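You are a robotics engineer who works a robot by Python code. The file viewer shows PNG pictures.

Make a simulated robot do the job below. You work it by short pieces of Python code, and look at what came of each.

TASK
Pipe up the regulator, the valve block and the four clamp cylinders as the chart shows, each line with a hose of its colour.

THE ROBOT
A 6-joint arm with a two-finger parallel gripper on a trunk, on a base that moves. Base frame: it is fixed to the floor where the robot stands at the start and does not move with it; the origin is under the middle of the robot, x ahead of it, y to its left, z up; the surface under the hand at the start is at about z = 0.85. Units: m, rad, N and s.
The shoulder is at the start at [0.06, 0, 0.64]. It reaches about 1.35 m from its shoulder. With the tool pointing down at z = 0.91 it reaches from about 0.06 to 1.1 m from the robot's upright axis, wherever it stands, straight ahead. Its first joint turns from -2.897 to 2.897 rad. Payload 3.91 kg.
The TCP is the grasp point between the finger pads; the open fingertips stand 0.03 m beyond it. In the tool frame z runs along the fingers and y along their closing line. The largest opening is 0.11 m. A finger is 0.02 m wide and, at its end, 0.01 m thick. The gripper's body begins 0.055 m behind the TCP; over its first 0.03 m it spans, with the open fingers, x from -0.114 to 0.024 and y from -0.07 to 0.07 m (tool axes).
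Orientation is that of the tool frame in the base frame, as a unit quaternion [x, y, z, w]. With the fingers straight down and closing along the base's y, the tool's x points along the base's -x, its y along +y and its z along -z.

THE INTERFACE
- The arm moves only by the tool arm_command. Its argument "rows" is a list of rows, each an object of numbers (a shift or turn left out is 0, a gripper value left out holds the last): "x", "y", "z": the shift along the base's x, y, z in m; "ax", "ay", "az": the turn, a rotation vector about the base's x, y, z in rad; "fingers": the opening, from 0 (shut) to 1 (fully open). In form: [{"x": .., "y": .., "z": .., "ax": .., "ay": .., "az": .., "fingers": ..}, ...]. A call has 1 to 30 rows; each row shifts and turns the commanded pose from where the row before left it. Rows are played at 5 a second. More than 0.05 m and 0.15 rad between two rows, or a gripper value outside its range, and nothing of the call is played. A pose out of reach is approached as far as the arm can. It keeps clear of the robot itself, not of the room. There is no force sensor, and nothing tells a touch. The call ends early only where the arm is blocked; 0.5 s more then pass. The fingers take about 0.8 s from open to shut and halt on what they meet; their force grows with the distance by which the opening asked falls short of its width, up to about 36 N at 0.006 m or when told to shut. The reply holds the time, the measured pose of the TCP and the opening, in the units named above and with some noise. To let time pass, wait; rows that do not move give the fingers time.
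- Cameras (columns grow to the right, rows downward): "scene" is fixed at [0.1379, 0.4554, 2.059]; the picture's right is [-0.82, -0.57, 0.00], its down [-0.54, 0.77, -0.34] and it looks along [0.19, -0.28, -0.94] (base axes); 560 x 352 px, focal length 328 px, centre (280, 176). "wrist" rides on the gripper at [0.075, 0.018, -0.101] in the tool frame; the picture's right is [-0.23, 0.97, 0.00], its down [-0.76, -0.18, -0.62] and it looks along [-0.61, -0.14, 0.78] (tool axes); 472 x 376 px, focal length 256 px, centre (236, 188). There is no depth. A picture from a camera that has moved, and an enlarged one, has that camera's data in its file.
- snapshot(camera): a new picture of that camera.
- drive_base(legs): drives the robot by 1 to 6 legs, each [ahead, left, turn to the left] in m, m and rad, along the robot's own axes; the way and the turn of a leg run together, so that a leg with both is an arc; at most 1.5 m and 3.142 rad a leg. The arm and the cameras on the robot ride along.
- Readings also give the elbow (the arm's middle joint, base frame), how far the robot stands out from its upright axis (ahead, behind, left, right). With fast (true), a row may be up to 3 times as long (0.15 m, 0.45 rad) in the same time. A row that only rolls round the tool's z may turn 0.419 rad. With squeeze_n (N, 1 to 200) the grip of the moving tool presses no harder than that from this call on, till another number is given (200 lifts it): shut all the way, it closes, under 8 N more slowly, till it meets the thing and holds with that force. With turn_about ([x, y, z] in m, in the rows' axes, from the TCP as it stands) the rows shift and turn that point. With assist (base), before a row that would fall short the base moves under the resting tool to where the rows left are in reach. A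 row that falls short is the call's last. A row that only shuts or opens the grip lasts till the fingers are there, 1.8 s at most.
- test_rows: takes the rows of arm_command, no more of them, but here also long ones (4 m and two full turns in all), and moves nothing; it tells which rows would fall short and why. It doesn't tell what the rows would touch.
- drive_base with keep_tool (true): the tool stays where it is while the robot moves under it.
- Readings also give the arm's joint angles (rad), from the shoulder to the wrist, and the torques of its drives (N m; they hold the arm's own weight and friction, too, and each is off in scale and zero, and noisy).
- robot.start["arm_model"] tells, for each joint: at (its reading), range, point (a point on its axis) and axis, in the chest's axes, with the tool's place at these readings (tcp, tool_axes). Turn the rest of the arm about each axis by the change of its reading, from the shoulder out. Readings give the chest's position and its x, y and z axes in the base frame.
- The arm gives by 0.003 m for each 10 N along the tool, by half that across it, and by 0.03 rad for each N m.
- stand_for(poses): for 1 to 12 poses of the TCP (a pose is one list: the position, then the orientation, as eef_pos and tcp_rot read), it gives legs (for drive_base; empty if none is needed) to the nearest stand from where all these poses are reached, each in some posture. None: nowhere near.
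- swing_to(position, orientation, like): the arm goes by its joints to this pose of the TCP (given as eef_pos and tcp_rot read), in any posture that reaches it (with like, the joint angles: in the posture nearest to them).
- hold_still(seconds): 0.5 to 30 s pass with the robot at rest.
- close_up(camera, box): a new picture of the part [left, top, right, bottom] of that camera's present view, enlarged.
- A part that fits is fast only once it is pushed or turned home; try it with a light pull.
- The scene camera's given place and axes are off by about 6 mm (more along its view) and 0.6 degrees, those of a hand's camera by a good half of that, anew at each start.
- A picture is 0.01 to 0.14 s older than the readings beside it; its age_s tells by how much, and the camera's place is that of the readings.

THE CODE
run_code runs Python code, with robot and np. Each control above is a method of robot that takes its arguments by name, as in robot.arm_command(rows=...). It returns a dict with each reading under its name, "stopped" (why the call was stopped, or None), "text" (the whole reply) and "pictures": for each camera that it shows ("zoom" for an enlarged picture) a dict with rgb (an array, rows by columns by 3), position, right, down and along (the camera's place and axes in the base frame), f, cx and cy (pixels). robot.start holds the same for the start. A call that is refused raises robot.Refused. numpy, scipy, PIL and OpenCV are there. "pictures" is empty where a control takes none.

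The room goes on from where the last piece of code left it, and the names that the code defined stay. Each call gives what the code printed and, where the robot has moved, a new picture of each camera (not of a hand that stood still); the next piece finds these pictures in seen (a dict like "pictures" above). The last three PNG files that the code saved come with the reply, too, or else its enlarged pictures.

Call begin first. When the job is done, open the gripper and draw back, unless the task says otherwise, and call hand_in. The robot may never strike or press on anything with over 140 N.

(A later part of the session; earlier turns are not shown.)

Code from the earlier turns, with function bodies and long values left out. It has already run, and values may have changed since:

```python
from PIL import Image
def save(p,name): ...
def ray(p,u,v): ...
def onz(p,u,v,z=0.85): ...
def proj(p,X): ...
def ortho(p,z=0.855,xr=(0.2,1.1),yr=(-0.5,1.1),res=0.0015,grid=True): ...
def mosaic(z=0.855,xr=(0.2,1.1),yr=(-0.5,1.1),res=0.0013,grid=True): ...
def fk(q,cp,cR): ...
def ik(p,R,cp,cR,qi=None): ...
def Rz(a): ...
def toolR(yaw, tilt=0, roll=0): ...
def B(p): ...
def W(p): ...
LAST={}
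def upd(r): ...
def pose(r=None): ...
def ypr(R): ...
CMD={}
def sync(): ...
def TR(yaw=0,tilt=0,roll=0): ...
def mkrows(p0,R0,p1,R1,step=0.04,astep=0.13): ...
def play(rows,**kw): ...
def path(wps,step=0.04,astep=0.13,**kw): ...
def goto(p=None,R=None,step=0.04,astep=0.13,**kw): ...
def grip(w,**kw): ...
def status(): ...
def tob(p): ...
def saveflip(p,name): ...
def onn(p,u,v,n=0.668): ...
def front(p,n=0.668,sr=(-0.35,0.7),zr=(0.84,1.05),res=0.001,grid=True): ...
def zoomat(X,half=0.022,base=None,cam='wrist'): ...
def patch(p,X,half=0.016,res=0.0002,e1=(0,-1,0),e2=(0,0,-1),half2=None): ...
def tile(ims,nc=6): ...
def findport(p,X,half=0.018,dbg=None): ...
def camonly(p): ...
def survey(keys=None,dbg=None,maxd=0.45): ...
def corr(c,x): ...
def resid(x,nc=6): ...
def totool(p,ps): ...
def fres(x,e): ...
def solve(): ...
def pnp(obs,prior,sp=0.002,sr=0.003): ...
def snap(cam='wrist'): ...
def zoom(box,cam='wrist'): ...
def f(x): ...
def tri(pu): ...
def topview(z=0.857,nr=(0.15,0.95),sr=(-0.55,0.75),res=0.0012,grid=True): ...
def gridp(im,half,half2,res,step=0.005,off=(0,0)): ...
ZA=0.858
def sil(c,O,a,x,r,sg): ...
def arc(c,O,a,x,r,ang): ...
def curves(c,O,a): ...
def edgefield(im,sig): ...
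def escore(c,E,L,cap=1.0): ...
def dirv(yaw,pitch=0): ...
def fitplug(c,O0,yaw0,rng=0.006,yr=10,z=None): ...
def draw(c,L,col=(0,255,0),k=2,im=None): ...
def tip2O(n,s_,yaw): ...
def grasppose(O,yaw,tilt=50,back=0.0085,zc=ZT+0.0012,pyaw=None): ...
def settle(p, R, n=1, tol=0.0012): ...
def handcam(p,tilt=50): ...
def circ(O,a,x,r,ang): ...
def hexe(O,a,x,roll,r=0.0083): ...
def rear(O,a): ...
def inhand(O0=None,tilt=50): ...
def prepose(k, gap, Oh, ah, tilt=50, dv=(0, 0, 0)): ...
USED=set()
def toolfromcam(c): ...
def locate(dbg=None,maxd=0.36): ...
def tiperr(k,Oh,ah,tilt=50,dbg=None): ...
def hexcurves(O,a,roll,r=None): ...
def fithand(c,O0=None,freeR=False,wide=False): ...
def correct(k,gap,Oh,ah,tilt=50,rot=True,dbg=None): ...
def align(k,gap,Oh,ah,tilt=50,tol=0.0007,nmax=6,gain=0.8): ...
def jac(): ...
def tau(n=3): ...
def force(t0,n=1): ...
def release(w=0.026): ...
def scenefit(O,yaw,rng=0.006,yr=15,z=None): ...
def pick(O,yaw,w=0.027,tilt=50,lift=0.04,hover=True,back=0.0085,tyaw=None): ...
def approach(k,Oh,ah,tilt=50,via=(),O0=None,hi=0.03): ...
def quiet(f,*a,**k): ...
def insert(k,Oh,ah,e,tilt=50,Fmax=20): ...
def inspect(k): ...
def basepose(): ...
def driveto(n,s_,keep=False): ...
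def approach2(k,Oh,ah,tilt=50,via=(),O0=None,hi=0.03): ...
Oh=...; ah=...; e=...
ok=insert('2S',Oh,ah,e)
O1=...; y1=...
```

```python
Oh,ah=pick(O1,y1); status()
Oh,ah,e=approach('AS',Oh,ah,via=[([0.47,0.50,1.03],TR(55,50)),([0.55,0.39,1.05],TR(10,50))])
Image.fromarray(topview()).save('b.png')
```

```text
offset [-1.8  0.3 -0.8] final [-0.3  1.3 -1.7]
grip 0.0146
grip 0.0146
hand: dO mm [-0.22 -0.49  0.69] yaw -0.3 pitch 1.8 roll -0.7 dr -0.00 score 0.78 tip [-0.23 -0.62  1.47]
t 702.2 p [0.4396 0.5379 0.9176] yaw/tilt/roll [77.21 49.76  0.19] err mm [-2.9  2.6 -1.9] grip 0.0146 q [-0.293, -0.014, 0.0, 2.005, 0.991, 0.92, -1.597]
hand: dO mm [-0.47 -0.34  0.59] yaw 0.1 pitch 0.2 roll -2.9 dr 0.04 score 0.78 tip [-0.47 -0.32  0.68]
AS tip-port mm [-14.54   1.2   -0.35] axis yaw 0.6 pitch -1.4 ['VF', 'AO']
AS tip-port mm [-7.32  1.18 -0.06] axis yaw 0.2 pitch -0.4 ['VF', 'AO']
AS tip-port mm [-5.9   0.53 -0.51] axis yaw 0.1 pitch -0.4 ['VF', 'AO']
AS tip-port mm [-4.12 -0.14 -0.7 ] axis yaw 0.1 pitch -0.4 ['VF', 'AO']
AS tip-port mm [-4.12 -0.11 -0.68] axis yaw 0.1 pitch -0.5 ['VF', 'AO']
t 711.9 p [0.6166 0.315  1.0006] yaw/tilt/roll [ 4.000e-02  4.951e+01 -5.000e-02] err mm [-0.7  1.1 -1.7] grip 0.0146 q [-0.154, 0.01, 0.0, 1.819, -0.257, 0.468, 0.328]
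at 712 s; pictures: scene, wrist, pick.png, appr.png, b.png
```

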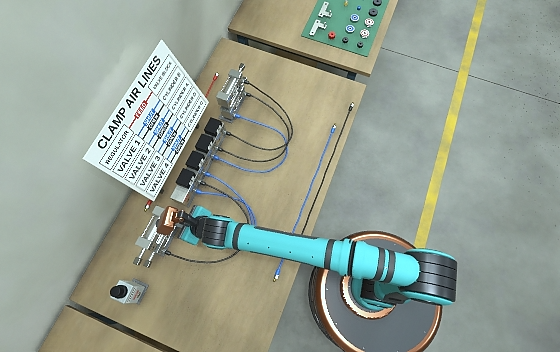

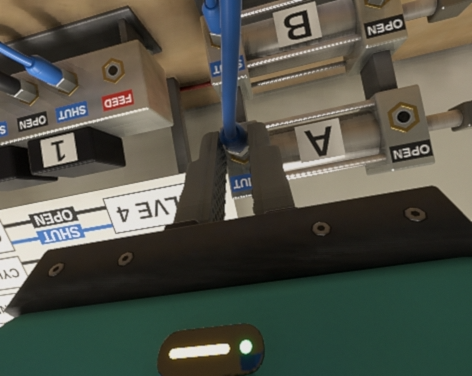

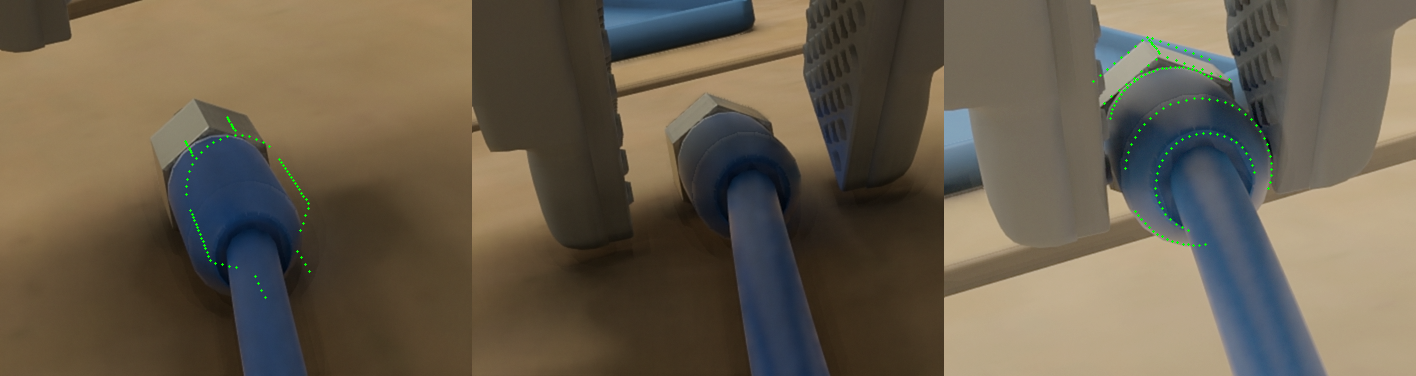

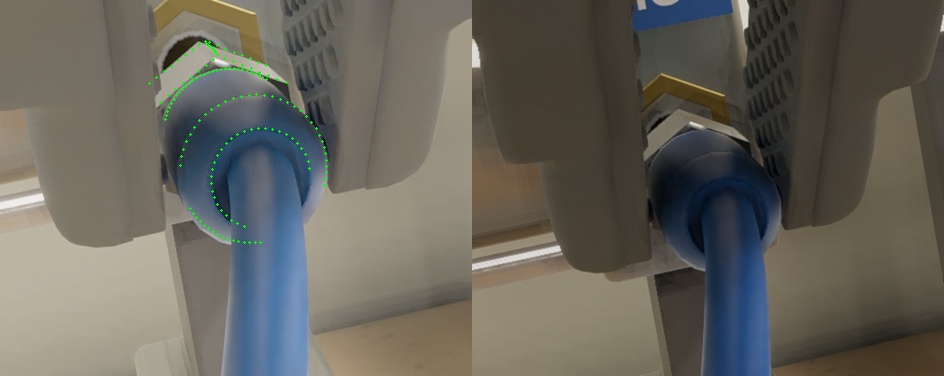

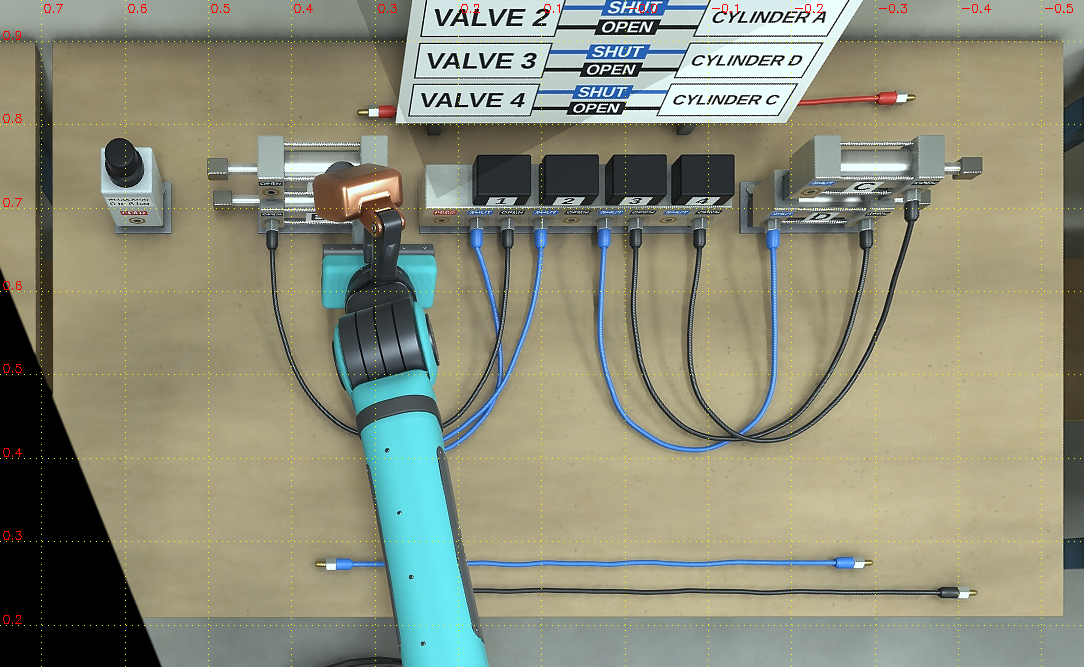

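```python
ok=insert('AS',Oh,ah,e)
if ok:
    release(0.024); USED.add('AS'); inspect('AS')
    goto([0.48,0.25,1.13]); goto([0.45,0.15,1.13],TR(-50,50))
    Image.fromarray(topview()).save('b.png')
```

```text
cmd   7.1  F [-1.4 -0.6  0.4]  tip [ 2.5  0.3 -0.9] yaw 0.1 pitch -0.3
  cmd  11.1  F [4.1 1.2 0.6]  tip [ 5.3  0.  -0.6] yaw -0.2 pitch -0.5
  cmd  14.1  F [2.5 0.  2.5]  tip [ 7.6 -0.2 -0.6] yaw -0.0 pitch -0.5
  cmd  17.1  F [8.1 0.4 3. ]  tip [ 8.7 -0.3 -0.6] yaw 0.1 pitch -0.9
  cmd  20.1  F [12.8 -0.1  1.6]  tip [ 9.9 -0.1 -0.6] yaw -0.0 pitch -0.9
  cmd  22.1  F [ 9.1 -1.1  1.5]  tip [13.5 -0.3 -0.6] yaw 0.2 pitch -0.7
  cmd  24.1  F [12.5 -0.3  2.2]  tip [14.2 -0.2 -0.6] yaw 0.1 pitch -0.9
  cmd  26.1  F [18.9  1.3  3.4]  tip [14.3 -0.1 -0.7] yaw 0.0 pitch -1.2
  cmd  28.1  F [23.5  0.5  4.5]  tip [14.2 -0.2 -0.7] yaw 0.1 pitch -1.3
  cmd  20.7  F [1.1 0.9 0.6]  tip [14.3 -0.2 -0.6] yaw -0.0 pitch -0.6
  cmd  19.2  F [-3.1 -0.3  2.7]  tip [14.3 -0.2 -0.6] yaw 0.0 pitch -0.5
  cmd  17.7  F [-5.7 -1.4  2.2]  tip [14.2 -0.2 -0.5] yaw 0.1 pitch -0.3
  cmd  16.2  F [-12.1  -1.5   1.3]  tip [14.2 -0.2 -0.5] yaw 0.1 pitch 0.0
  cmd  19.2  F [-2.1 -0.5  2.6]  tip [14.1 -0.2 -0.5] yaw 0.0 pitch -0.2
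AS HOLDS
at 733 s; pictures: scene, wrist, insp.png, b.png
```

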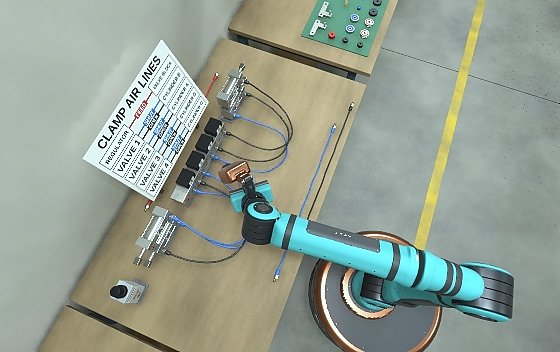

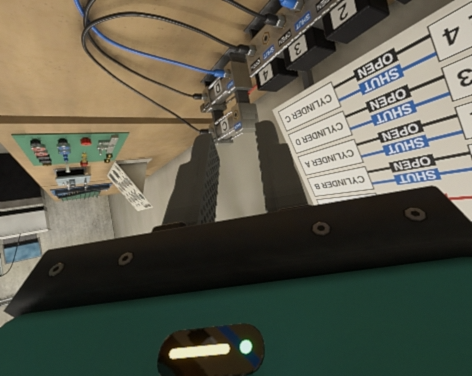

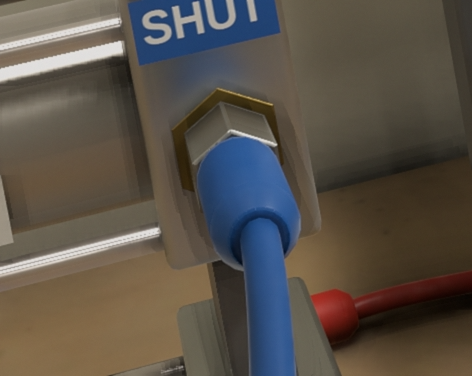

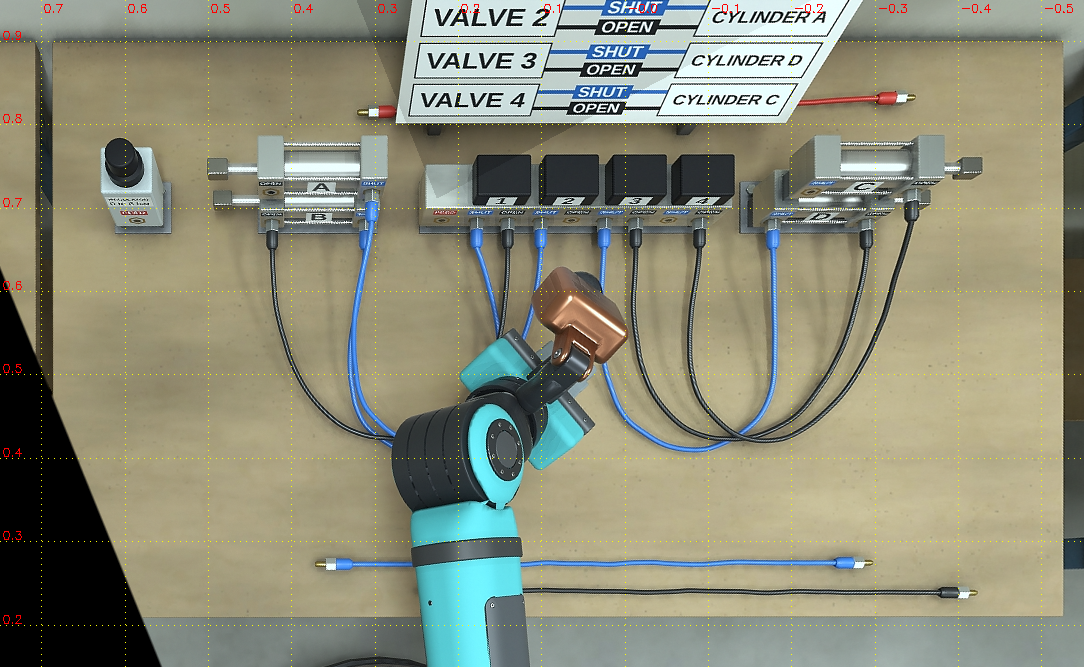

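```python
driveto(-0.19,-0.12)
goto([0.40,-0.02,1.13],TR(-70,50))
O1,y1,im=scenefit(tip2O(0.275,-0.297,-90),-90)
goto([0.30,-0.15,1.05],TR(-85,50))
Oh,ah=pick(O1,y1); status()
path([([0.31,-0.27,1.0],TR(-90,50),0.025),([0.33,-0.18,1.25],TR(-90,70),0.025),([0.33,-0.20,1.42],TR(-90,90),0.02),([0.34,-0.28,1.51],TR(-90,90),0.012),([0.40,-0.46,1.51],TR(-85,90),0.012)]); upd(robot.hold_still(seconds=6))
path([([0.40,-0.465,1.475],TR(-80,90),0.006)]); upd(robot.hold_still(seconds=2)); status()
Image.fromarray(topview()).save('b.png')
```

```text
base [-0.188 -0.121  0.003]
scene [ 0.2752 -0.2709  0.858 ] -89.9 0.87
offset [-0.5 -0.2  0.2] final [ 0.1 -0.9 -1.4]
grip 0.0146
grip 0.0146
hand: dO mm [-0.34 -0.3   1.14] yaw 0.0 pitch 0.6 roll -1.5 dr 0.01 score 0.79 tip [-0.34 -0.3   1.39]
t 747.7 p [ 0.2759 -0.2457  0.918 ] yaw/tilt/roll [-90.39  49.96  -0.31] err mm [ 0.2 -0.  -0.4] grip 0.0146 q [-0.084, -0.274, 0.0, 2.248, -0.89, 1.379, 1.934]
t 769.1 p [ 0.3997 -0.4631  1.4767] yaw/tilt/roll [-7.994e+01  9.007e+01  4.000e-02] err mm [-0.3  1.9  1.7] grip 0.0146 q [0.276, -0.051, 0.0, 1.246, -1.396, 1.152, 1.159]
at 769 s; pictures: scene, wrist, pick.png, b.png
```

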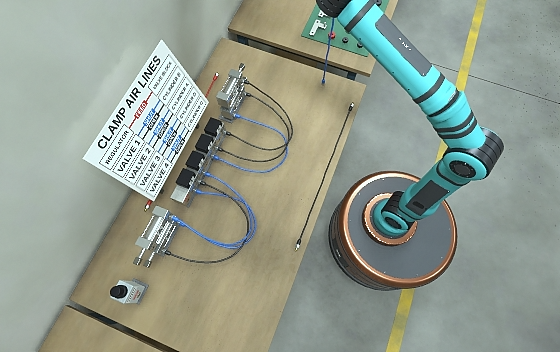

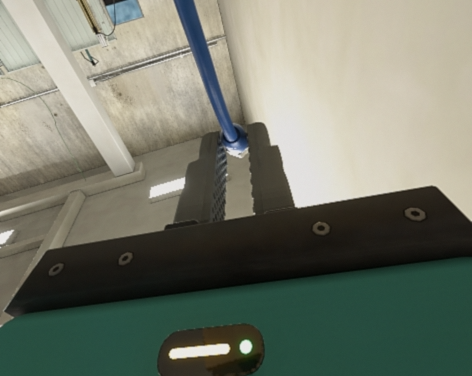

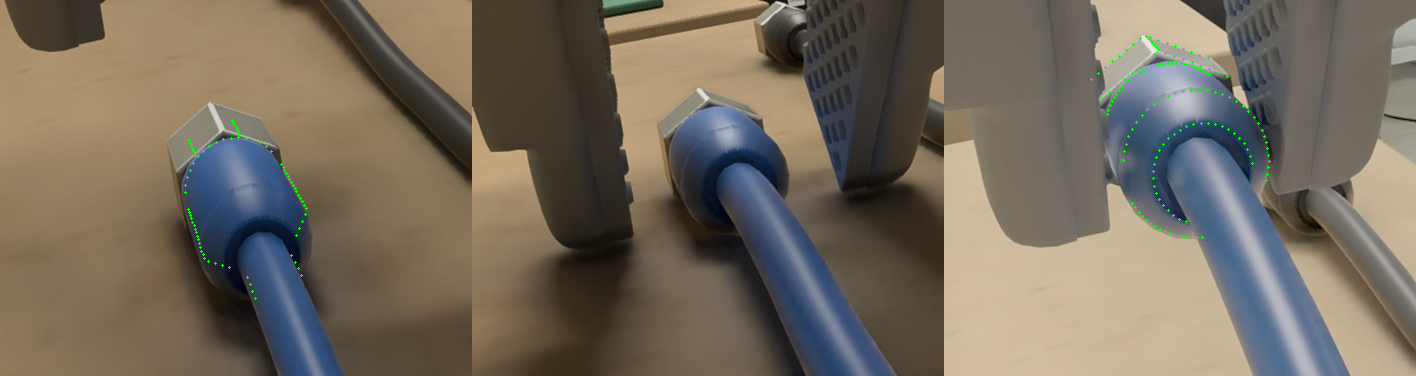

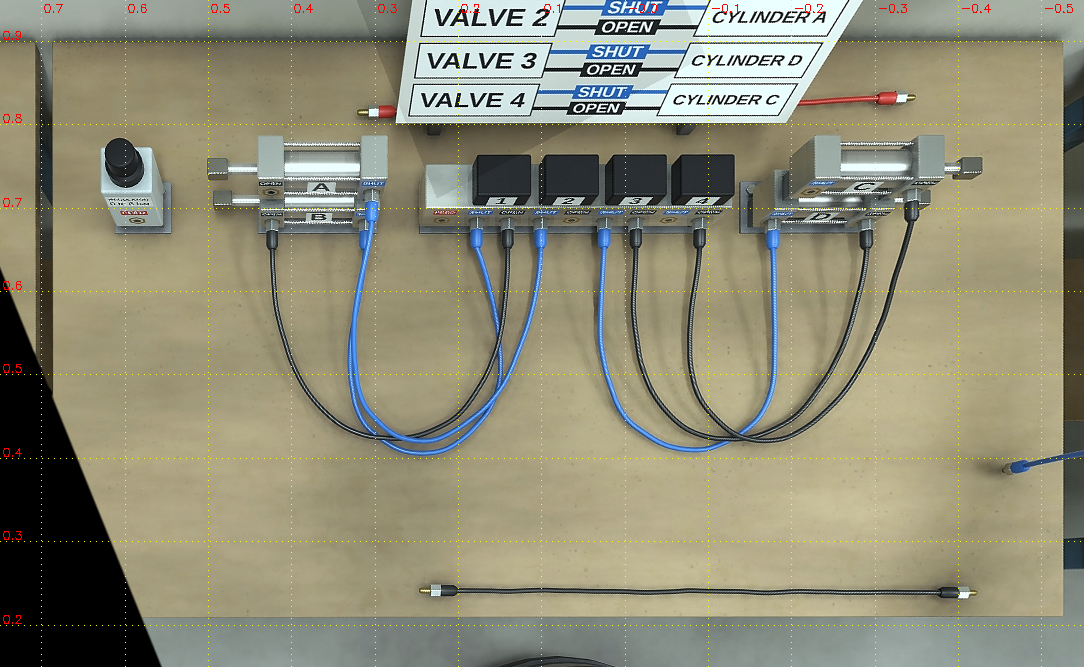

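```python
path([([0.42,-0.31,1.43],TR(-50,80),0.02),([0.45,-0.14,1.33],TR(-15,70),0.025),([0.48,0.0,1.19],TR(15,60),0.025),([0.50,0.06,1.08],TR(25,50),0.025)],astep=0.08); status()
Oh,ah,e=approach2('4S',Oh,ah,via=[([0.56,-0.025,1.01],TR(0,50))])
Image.fromarray(topview()).save('b.png')
```

```text
t 777.1 p [0.4984 0.0614 1.0794] yaw/tilt/roll [ 2.462e+01  4.999e+01 -1.000e-02] err mm [-1.6  1.4 -0.6] grip 0.0146 q [-0.241, -0.168, 0.0, 1.857, 0.262, 0.604, -0.342]
hand: dO mm [ 0.09 -0.42  1.02] yaw -0.2 pitch 1.5 roll -2.5 dr 0.00 score 0.80 tip [ 0.08 -0.5   1.65]
4S tip-port [-11.34   2.63  -6.83] yaw -0.3 pitch 0.7 ['2O']
4S tip-port [-9.41  0.78 -7.56] yaw -0.3 pitch 0.7 ['2O', '4S']
4S tip-port [-9.77  1.64 -7.96] yaw -0.3 pitch 0.7 ['2O', '4S']
aims [[621.6 -35.8 919.7]
 [621.  -35.1 918.8]
 [620.8 -35.2 919.2]]
4S tip-port mm [-6.24 -1.68 -0.94] axis yaw -0.4 pitch 0.7 ['2O']
t 784.5 p [ 0.615  -0.0363  0.9193] yaw/tilt/roll [-0.12 49.1  -0.06] err mm [-1.1 -0.9  0.1] grip 0.0146 q [-0.15, 0.04, 0.0, 1.937, -0.361, 0.326, 0.44]
at 784 s; pictures: scene, wrist, appr.png, b.png
```

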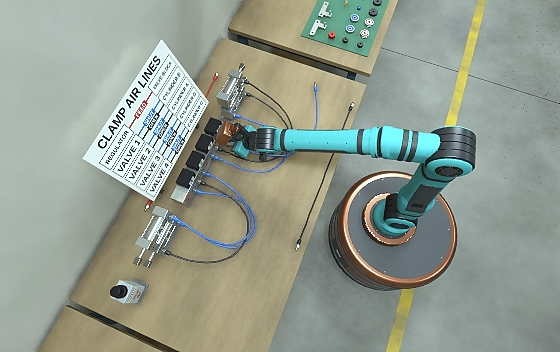

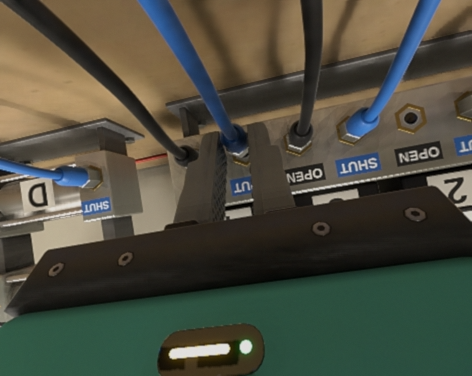

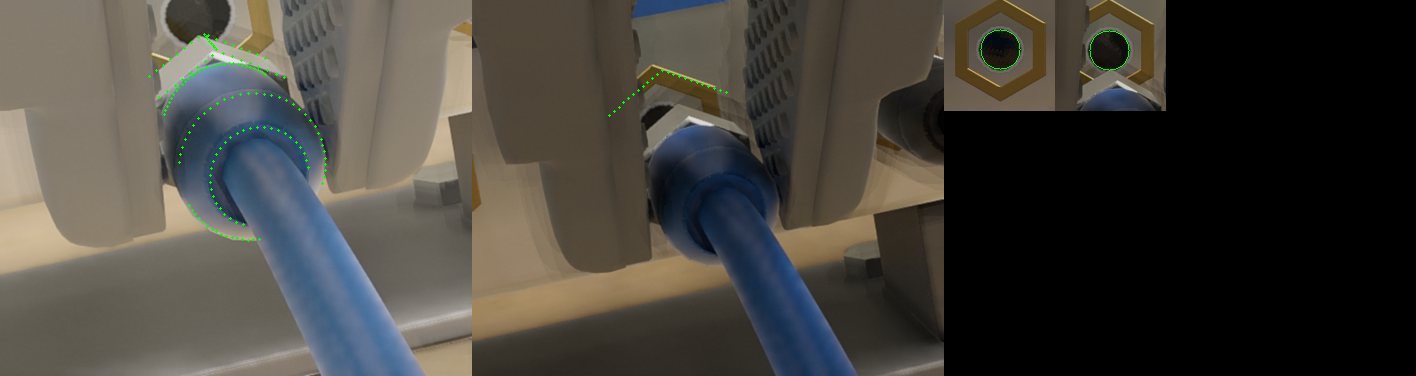

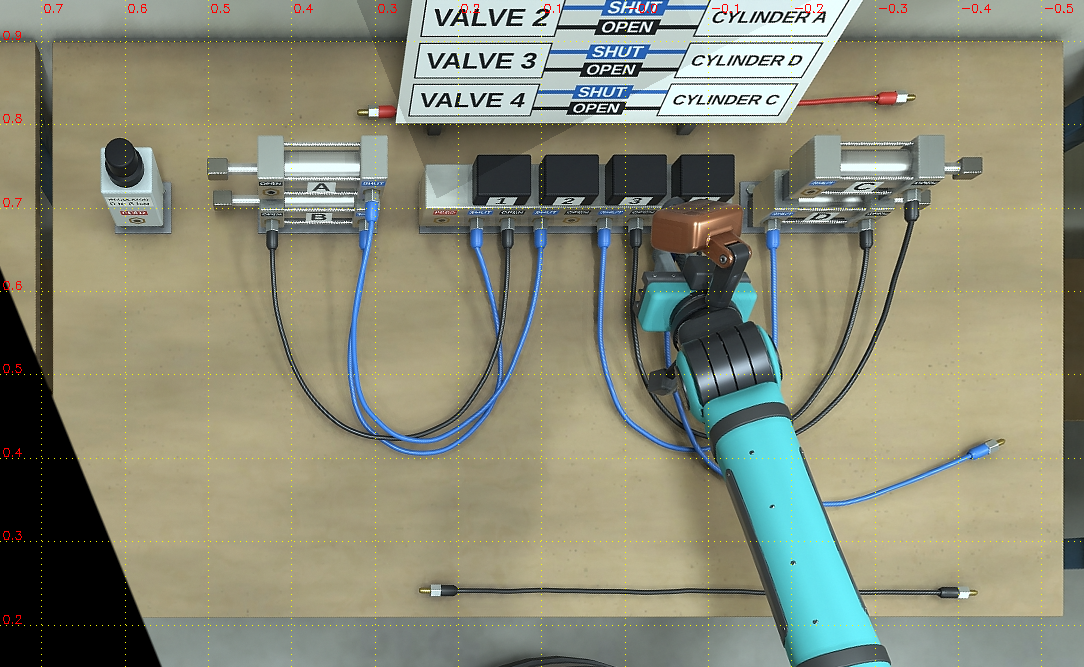

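```python
def rimerr(Oh,ah,gap=0.005,tilt=50):
    z=zoom([195,100,275,180]); c=handcam(z,tilt); E=edgefield(c['rgb'],1.2); tt=np.linspace(0.03,0.55,12)[:,None]
    def cv_(dy,dz):
        Pc=Oh+(0.025+gap)*ah+np.array([0,dy,dz]); L=[]
        V=circ(Pc,ah,0,0.0105,np.radians([-60,0,60])); L+=[V[1]*(1-tt)+V[0]*tt,V[1]*(1-tt*0.6)+V[2]*tt*0.6]
        V=circ(Pc,ah,0,0.0077,np.radians([-60,0,60])); L+=[V[1]*(1-tt)+V[0]*tt,V[1]*(1-tt*0.6)+V[2]*tt*0.6]
        return L
    g=np.arange(-0.003,0.00301,0.00015)
    S=np.array([[escore(c,E,cv_(a,b),cap=0.5) for b in g] for a in g]); i,j=np.unravel_index(S.argmax(),S.shape)
    print('rim: port-tip dy %.2f dz %.2f score %.2f'%(g[i]*1000,g[j]*1000,S.max()))
    return np.array([0,g[i],g[j]]),S.max(),draw(c,cv_(g[i],g[j]),k=1)[::-1,::-1]
def trim(Oh,ah,tilt=50,n=4):
    ims=[]
    for i in range(n):
        d,sc,im=rimerr(Oh,ah,tilt=tilt); ims.append(im)
        if np.linalg.norm(d)<0.0007 or sc<0.5: break
        goto(CMD['p']+0.8*d); upd(robot.hold_still(seconds=0.5))
    Image.fromarray(tile(ims,4)).save('trim.png'); return np.linalg.norm(d)<0.0012 and sc>0.5
print(trim(Oh,ah))
```

```text
rim: port-tip dy 1.20 dz 0.90 score 0.97
rim: port-tip dy 0.15 dz 0.30 score 0.99
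True
at 785 s; pictures: scene, wrist, trim.png
```

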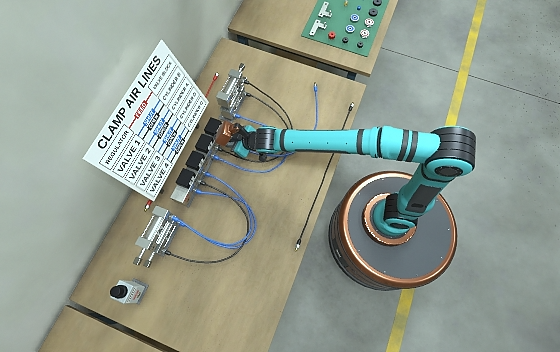

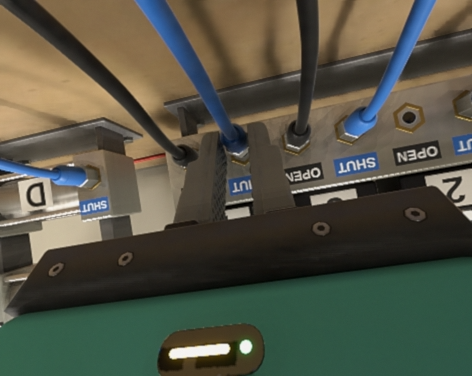

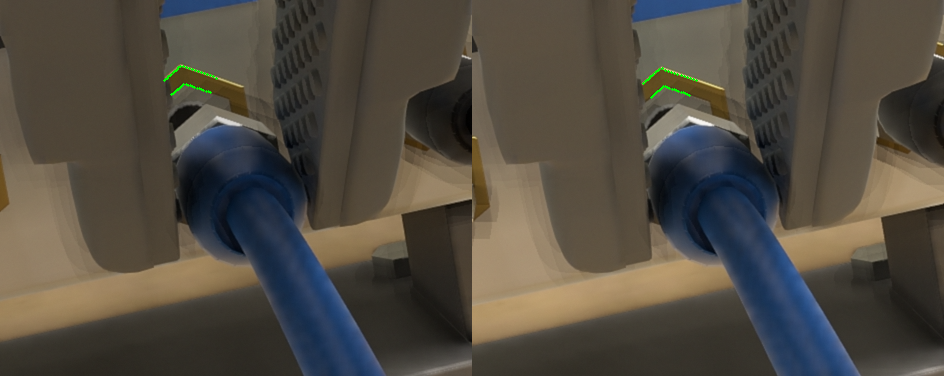

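```python
goto(CMD['p']+[0,0,0.0005])
ok=insert('4S',Oh,ah,e)
if ok:
    release(0.021); USED.add('4S'); inspect('4S')
    goto([0.5,-0.03,1.10]); goto([0.38,-0.10,1.12],TR(-50,50))
    O1,y1,im=scenefit([0.412,-0.432,ZA],-66)
    Image.fromarray(im).save('b.png')
```

```text
cmd   8.0  F [-1.3  0.   0.5]  tip [ 2.3 -1.2  0.1] yaw -0.2 pitch 0.7
  cmd  12.0  F [ 2.4 -0.7 -0.3]  tip [ 5.4 -0.3 -0. ] yaw -0.3 pitch 0.5
  cmd  15.0  F [ 3.2 -1.   1.5]  tip [ 8.5 -0.2  0.2] yaw -0.3 pitch 0.3
  cmd  18.0  F [ 8.2 -0.6  2. ]  tip [ 9.  -0.5  0.3] yaw -0.4 pitch 0.2
  cmd  20.0  F [13.7  0.2  3.4]  tip [10.9 -0.2  0. ] yaw -0.4 pitch -0.1
  cmd  22.0  F [ 8.5 -0.7  4.4]  tip [14.3 -0.3  0. ] yaw -0.2 pitch 0.1
  cmd  24.0  F [14.7 -2.   4.7]  tip [14.1 -0.7 -0. ] yaw -0.2 pitch -0.1
  cmd  26.0  F [19.6 -0.9  5.3]  tip [14.3 -0.5  0.1] yaw -0.3 pitch -0.2
  cmd  28.0  F [24.1 -1.8  5.8]  tip [13.6 -1.   0.3] yaw -0.3 pitch -0.4
  cmd  20.4  F [ 2.2 -1.4  3. ]  tip [14.9 -0.3  0.2] yaw -0.2 pitch 0.3
  cmd  18.9  F [-5.6 -3.3  2.1]  tip [13.9 -0.8  0.3] yaw -0.1 pitch 0.7
  cmd  17.4  F [-13.5  -3.7   0.8]  tip [14.7 -0.4  0.2] yaw -0.3 pitch 1.1
  cmd  20.8  F [ 1.9 -3.8  0.8]  tip [14.9 -0.2  0.2] yaw -0.4 pitch 0.6
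4S HOLDS
scene [ 0.4113 -0.4309  0.858 ] -64.7 0.82
at 806 s; pictures: scene, wrist, insp.png, b.png
```

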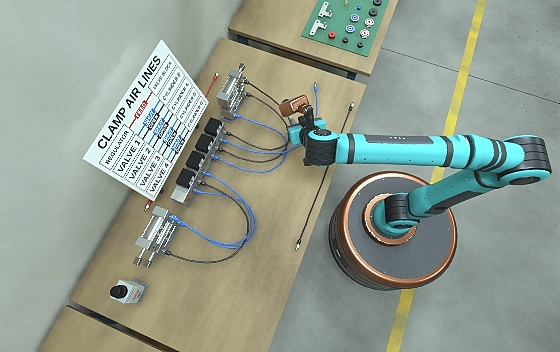

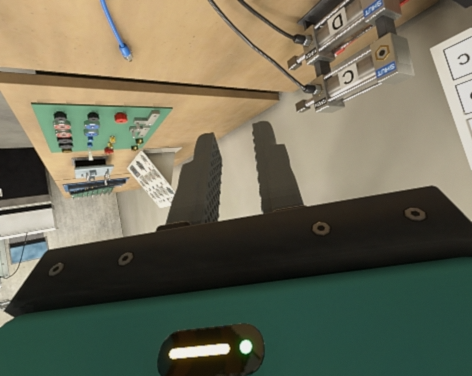

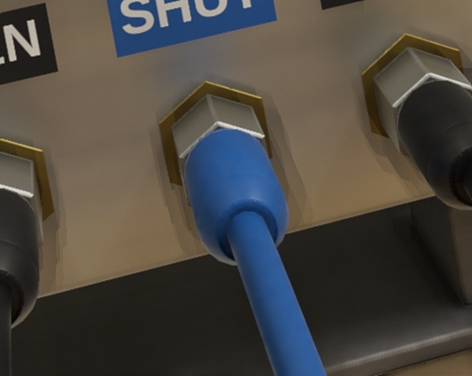

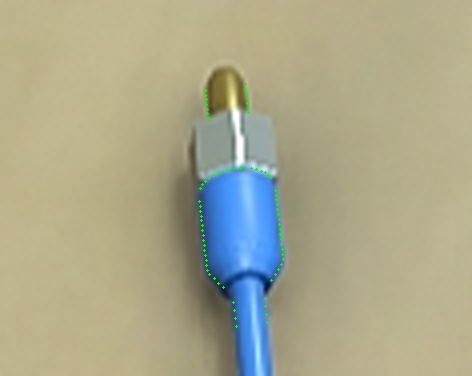

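```python
Oh,ah=pick(O1,y1); status()
Oh,ah,e=approach2('CS',Oh,ah,via=[([0.42,-0.37,1.07],TR(-55,50)),([0.50,-0.24,1.11],TR(-15,50)),([0.55,-0.16,1.09],TR(0,50))])
print(trim(Oh,ah))
Image.fromarray(topview()).save('b.png')
```

```text
offset [-2.1  0.3  0.7] final [-0.2  0.   1.1]
grip 0.0148
grip 0.0148
hand: dO mm [-0.09  0.   -2.27] yaw -0.1 pitch 0.7 roll -2.8 dr -0.00 score 0.82 tip [-0.09 -0.04 -1.97]
t 813.8 p [ 0.4008 -0.4064  0.9171] yaw/tilt/roll [-64.83  49.92  -0.19] err mm [-1.9  2.2 -0.9] grip 0.0148 q [0.295, -0.136, 0.0, 2.131, -0.988, 0.749, 1.452]
hand: dO mm [-0.41 -0.23 -2.31] yaw -0.5 pitch 1.0 roll -2.5 dr -0.00 score 0.81 tip [-0.41 -0.46 -1.88]
CS tip-port [-12.09   0.15  -6.85] yaw -1.0 pitch 0.1 ['CS']
CS tip-port [-10.75   0.23  -8.65] yaw 0.0 pitch 0.0 ['CS']
CS tip-port [-9.    1.13 -7.06] yaw -0.0 pitch 0.0 ['CS']
aims [[ 622.2 -156.5 1004.3]
 [ 623.  -155.2 1004.4]
 [ 622.  -154.8 1004. ]]
no ports seen
CS tip-port mm [-4.67  0.33 -0.05] axis yaw -0.0 pitch 0.0 []
t 824.0 p [ 0.6153 -0.1556  1.0065] yaw/tilt/roll [ 0.61 48.99 -0.13] err mm [-2.1 -0.1  2.3] grip 0.0148 q [0.058, 0.0, 0.0, 1.822, 0.113, 0.464, -0.15]
rim: port-tip dy -0.60 dz -0.00 score 0.98
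True
at 824 s; pictures: scene, wrist, appr.png, trim.png, b.png
```

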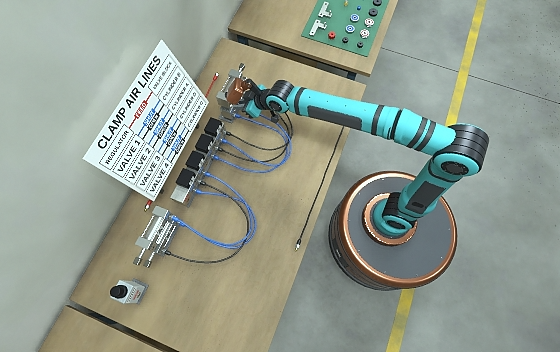

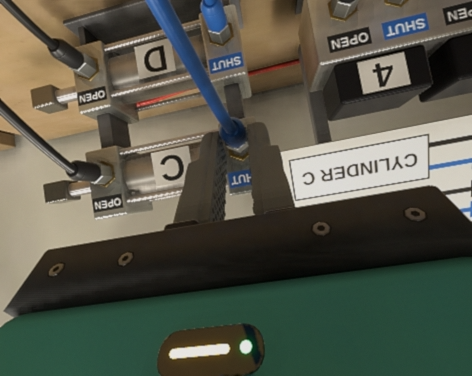

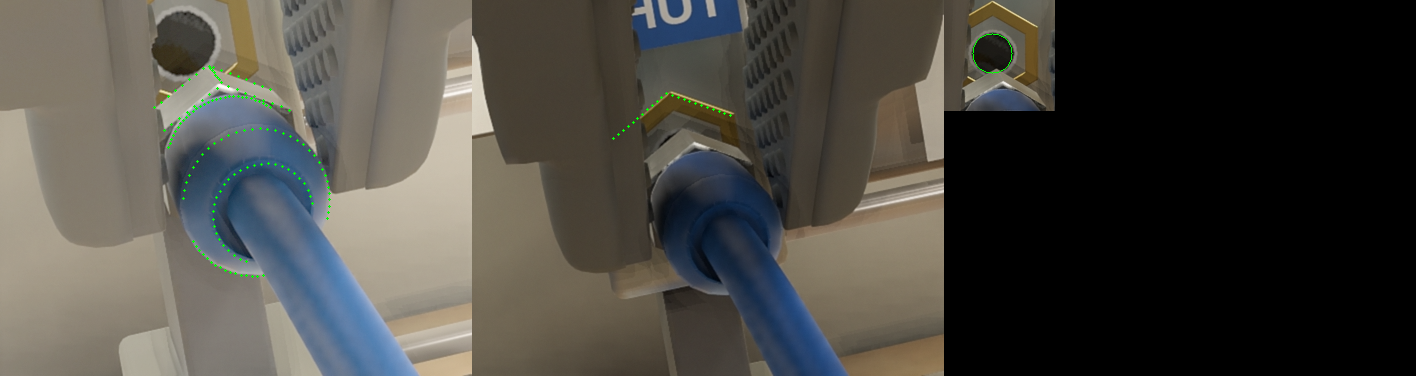

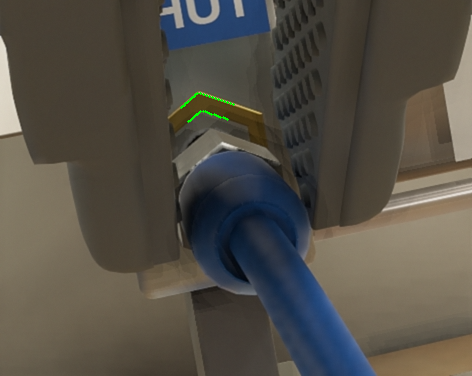

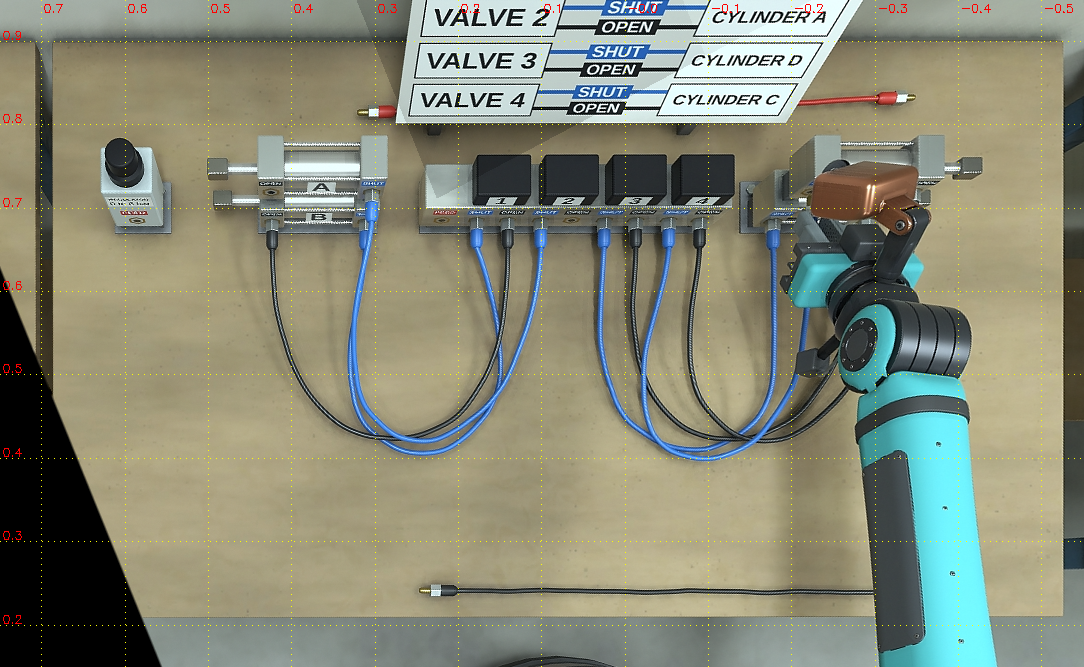

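```python
ok=insert('CS',Oh,ah,e)
_,_,im=inhand(); Image.fromarray(im).save('a.png')
if ok:
    release(0.024); USED.add('CS'); inspect('CS')
```

```text
cmd   8.0  F [2.2 1.3 1.7]  tip [3.4 0.4 0.1] yaw 0.1 pitch -0.3
  cmd  12.0  F [2.5 2.6 1.3]  tip [ 6.4 -0.5  0.2] yaw -0.1 pitch -0.2
  cmd  15.0  F [8.6 2.2 3.3]  tip [7.7 0.8 0.8] yaw -0.0 pitch -0.7
  cmd  18.0  F [13.9  1.9  3.7]  tip [ 8.8 -0.1 -0.2] yaw -0.0 pitch -0.9
  cmd  21.0  F [10.4  3.6  1.6]  tip [12.4  0.8 -1. ] yaw -0.1 pitch -0.6
  cmd  23.0  F [13.   3.7  1.6]  tip [12.3  0.8 -1. ] yaw -0.1 pitch -0.6
  cmd  25.0  F [19.2  3.8  5.7]  tip [14.3  0.6 -0.4] yaw -0.0 pitch -1.2
  cmd  27.0  F [20.6  1.8  4.5]  tip [16.2  0.6 -0.9] yaw -0.0 pitch -1.1
  cmd  20.4  F [-0.6  2.2 -0. ]  tip [16.4  0.1 -0.5] yaw -0.0 pitch -0.2
  cmd  18.9  F [-5.2  1.7  2.5]  tip [16.4  0.1 -0.5] yaw -0.0 pitch -0.1
  cmd  17.4  F [-10.9   2.1   2. ]  tip [16.3  0.2 -1. ] yaw -0.0 pitch 0.2
  cmd  20.1  F [-3.6  1.6  2.6]  tip [16.   0.3  0.6] yaw -0.1 pitch -0.0
CS HOLDS
hand: dO mm [ 0.07 -0.54 -3.15] yaw -0.6 pitch 2.5 roll -2.6 dr -0.00 score 0.80 tip [ 0.04 -0.78 -2.07]
at 840 s; pictures: scene, wrist, a.png, insp.png
```

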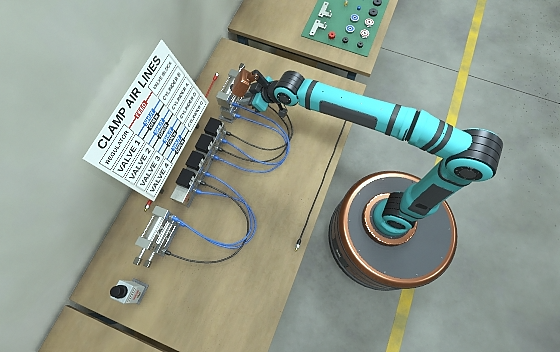

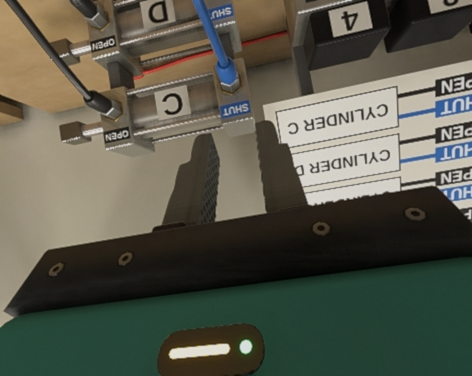

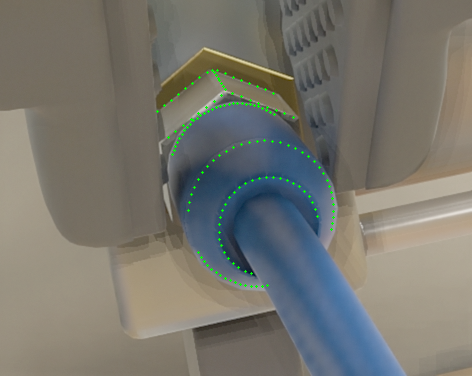

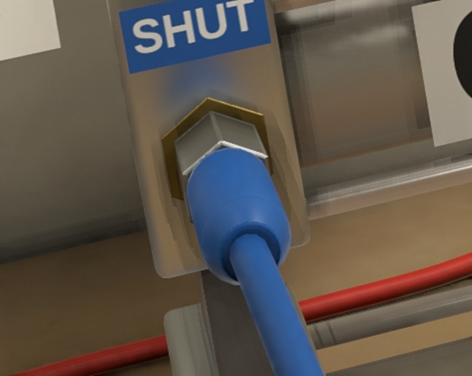

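```python
goto([0.48,-0.15,1.14]); goto([0.40,-0.20,1.16],TR(40,50))
driveto(-0.19,0.22)
goto([0.38,0.05,1.14],TR(60,50))
O1,y1,im=scenefit(tip2O(0.242,0.247,90),90); Image.fromarray(im).save('a.png')
goto([0.27,0.15,1.05],TR(85,50))
Oh,ah=pick(O1,y1); status()
path([([0.30,0.22,1.0],TR(90,50),0.025),([0.33,0.15,1.25],TR(90,70),0.025),([0.32,0.18,1.42],TR(90,90),0.02),([0.32,0.26,1.52],TR(90,90),0.012),([0.36,0.62,1.51],TR(85,90),0.014)]); upd(robot.hold_still(seconds=6))
path([([0.36,0.625,1.475],TR(80,90),0.006)]); upd(robot.hold_still(seconds=2)); status()
Image.fromarray(topview()).save('b.png')
```

```text
base [-0.19   0.213  0.004]
scene [0.2419 0.2225 0.858 ] 89.7 0.94
offset [0.7 0.8 1.8] final [ 1.   1.1 -1.7]
grip 0.015
grip 0.015
hand: dO mm [-0.41 -0.04  0.98] yaw 1.2 pitch 1.3 roll -0.9 dr 0.01 score 0.75 tip [-0.42  0.49  1.53]
t 856.0 p [0.2425 0.1981 0.9171] yaw/tilt/roll [90.07 49.95  0.29] err mm [1.5 1.5 0.3] grip 0.015 q [0.445, -0.265, 0.0, 2.243, 0.766, 1.616, -2.154]
t 876.9 p [0.3664 0.5714 1.2128] yaw/tilt/roll [80.23 66.28  0.14] err mm [   6.4  -53.6 -262.2] grip 0.015 q [-0.347, -0.166, 0.0, 1.702, 1.086, 1.105, -1.304]
at 877 s; pictures: scene, wrist, a.png, pick.png, b.png
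```

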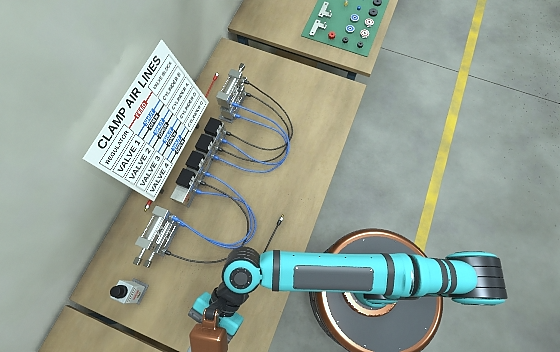

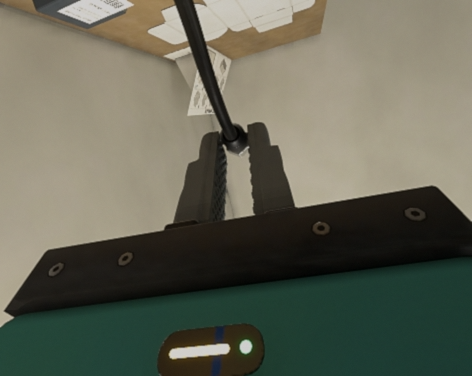

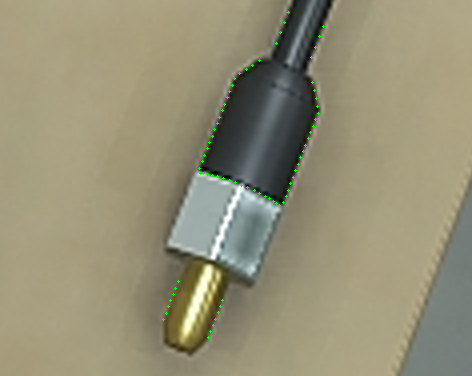

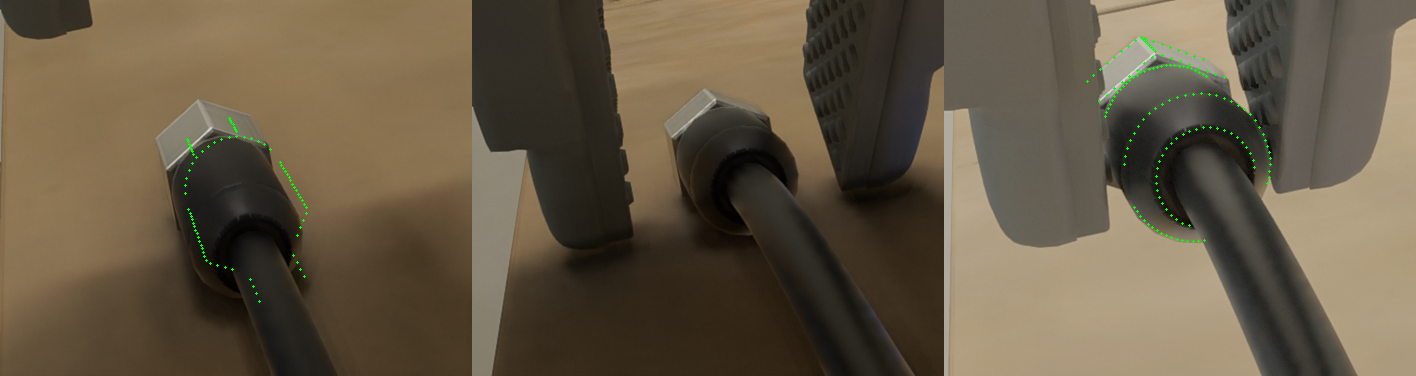

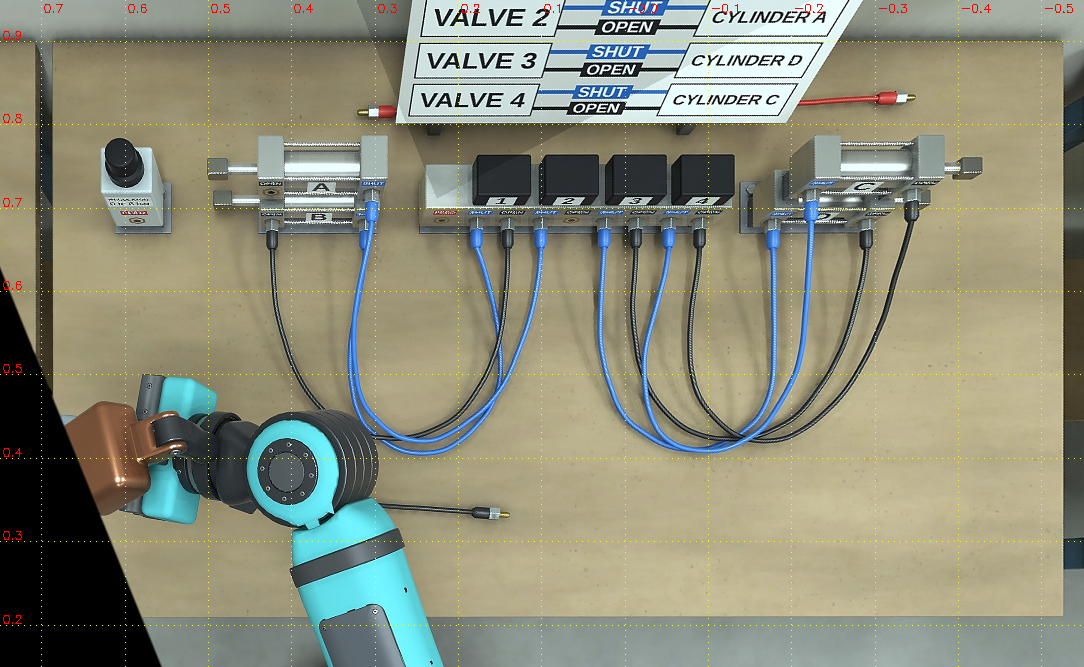

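```python
print(LAST['text'][:300])
sync()
def play(rows,**kw):
    r=None
    for i in range(0,len(rows),30):
        p0=pose()[0]; ch=rows[i:i+30]
        r=upd(robot.arm_command(rows=[{k:float(v) for k,v in x.items()} for x in ch],**kw))
        ex=B([sum(x.get(k,0) for x in ch) for k in 'xyz']); dev=np.linalg.norm(pose()[0]-p0-ex)
        if r['stopped'] or dev>0.012:
            print('STOPPED',r['stopped'],dev,r['text']); sync(); raise RuntimeError('stopped: '+str(r['stopped']))
    return r
def test(wps):
    p,R=CMD['p'],CMD['R']; rows=[]
    for w in wps:
        p1=np.array(w[0],float); R1=w[1] if w[1] is not None else R
        rows+=mkrows(p,R,p1,R1,0.3,0.8); p,R=p1,R1
    print(robot.test_rows(rows=[{k:float(v) for k,v in x.items()} for x in rows])['text'])
test([([0.30,0.22,1.0],TR(90,50)),([0.33,0.15,1.25],TR(90,70)),([0.32,0.18,1.42],TR(90,90))])
Oh,ah,e=approach2('AO',Oh,ah,via=[([0.46,0.53,1.14],TR(45,50)),([0.55,0.45,1.08],TR(5,50))])
print(trim(Oh,ah))
Image.fromarray(topview()).save('b.png')
```

```text
time: 876.9
eef_pos: [0.2289, 0.639, 1.2128]
tcp_rot: [0.608, -0.576, -0.398, -0.375]
grip_width: 0.015
joint angles: [-0.347, -0.166, 0.0, 1.702, 1.086, 1.105, -1.304]
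joint torques: [-1.11, -14.16, 0.16, -21.2, 1.74, -0.55, 0.11]
elbow: [-0.2156, 0.1517, 1.2332]
robot x, y, heading: [-0.2335, 0.16
would fall short: row 3, 4 (row 3: joint 5 at its end (1 is at the shoulder); short by 0.047 m and 0.052 rad; another posture of the arm reaches the last pose; with assist the robot looks for a place from which the rows are in reach)
hand: dO mm [-0.66 -0.14  1.  ] yaw 0.3 pitch 0.9 roll -2.2 dr -0.05 score 0.79 tip [-0.66 -0.    1.39]
AO tip-port [-10.12  -1.3   -5.87] yaw -1.3 pitch -0.2 ['VF']
AO tip-port [-9.4   2.17 -8.39] yaw -0.0 pitch -0.2 ['AO']
AO tip-port [-9.57  0.9  -7.59] yaw 0.1 pitch -0.3 ['VF']
aims [[620.2 425.6 999.8]
 [619.6 424.9 999.7]
 [619.1 425.5 999.8]]
no ports seen
AO tip-port mm [-5.69  0.92  0.39] axis yaw 0.0 pitch -0.2 []
t 887.3 p [0.6159 0.4243 1.001 ] yaw/tilt/roll [-0.2  48.79 -0.5 ] err mm [ 1.2 -1.1  1.2] grip 0.015 q [-0.337, 0.061, 0.0, 1.758, -0.522, 0.564, 0.684]
rim: port-tip dy -0.75 dz -0.15 score 0.96
rim: port-tip dy -0.90 dz 0.75 score 0.98
rim: port-tip dy -0.45 dz 0.30 score 0.97
True
at 889 s; pictures: scene, wrist, appr.png, trim.png, b.png
```

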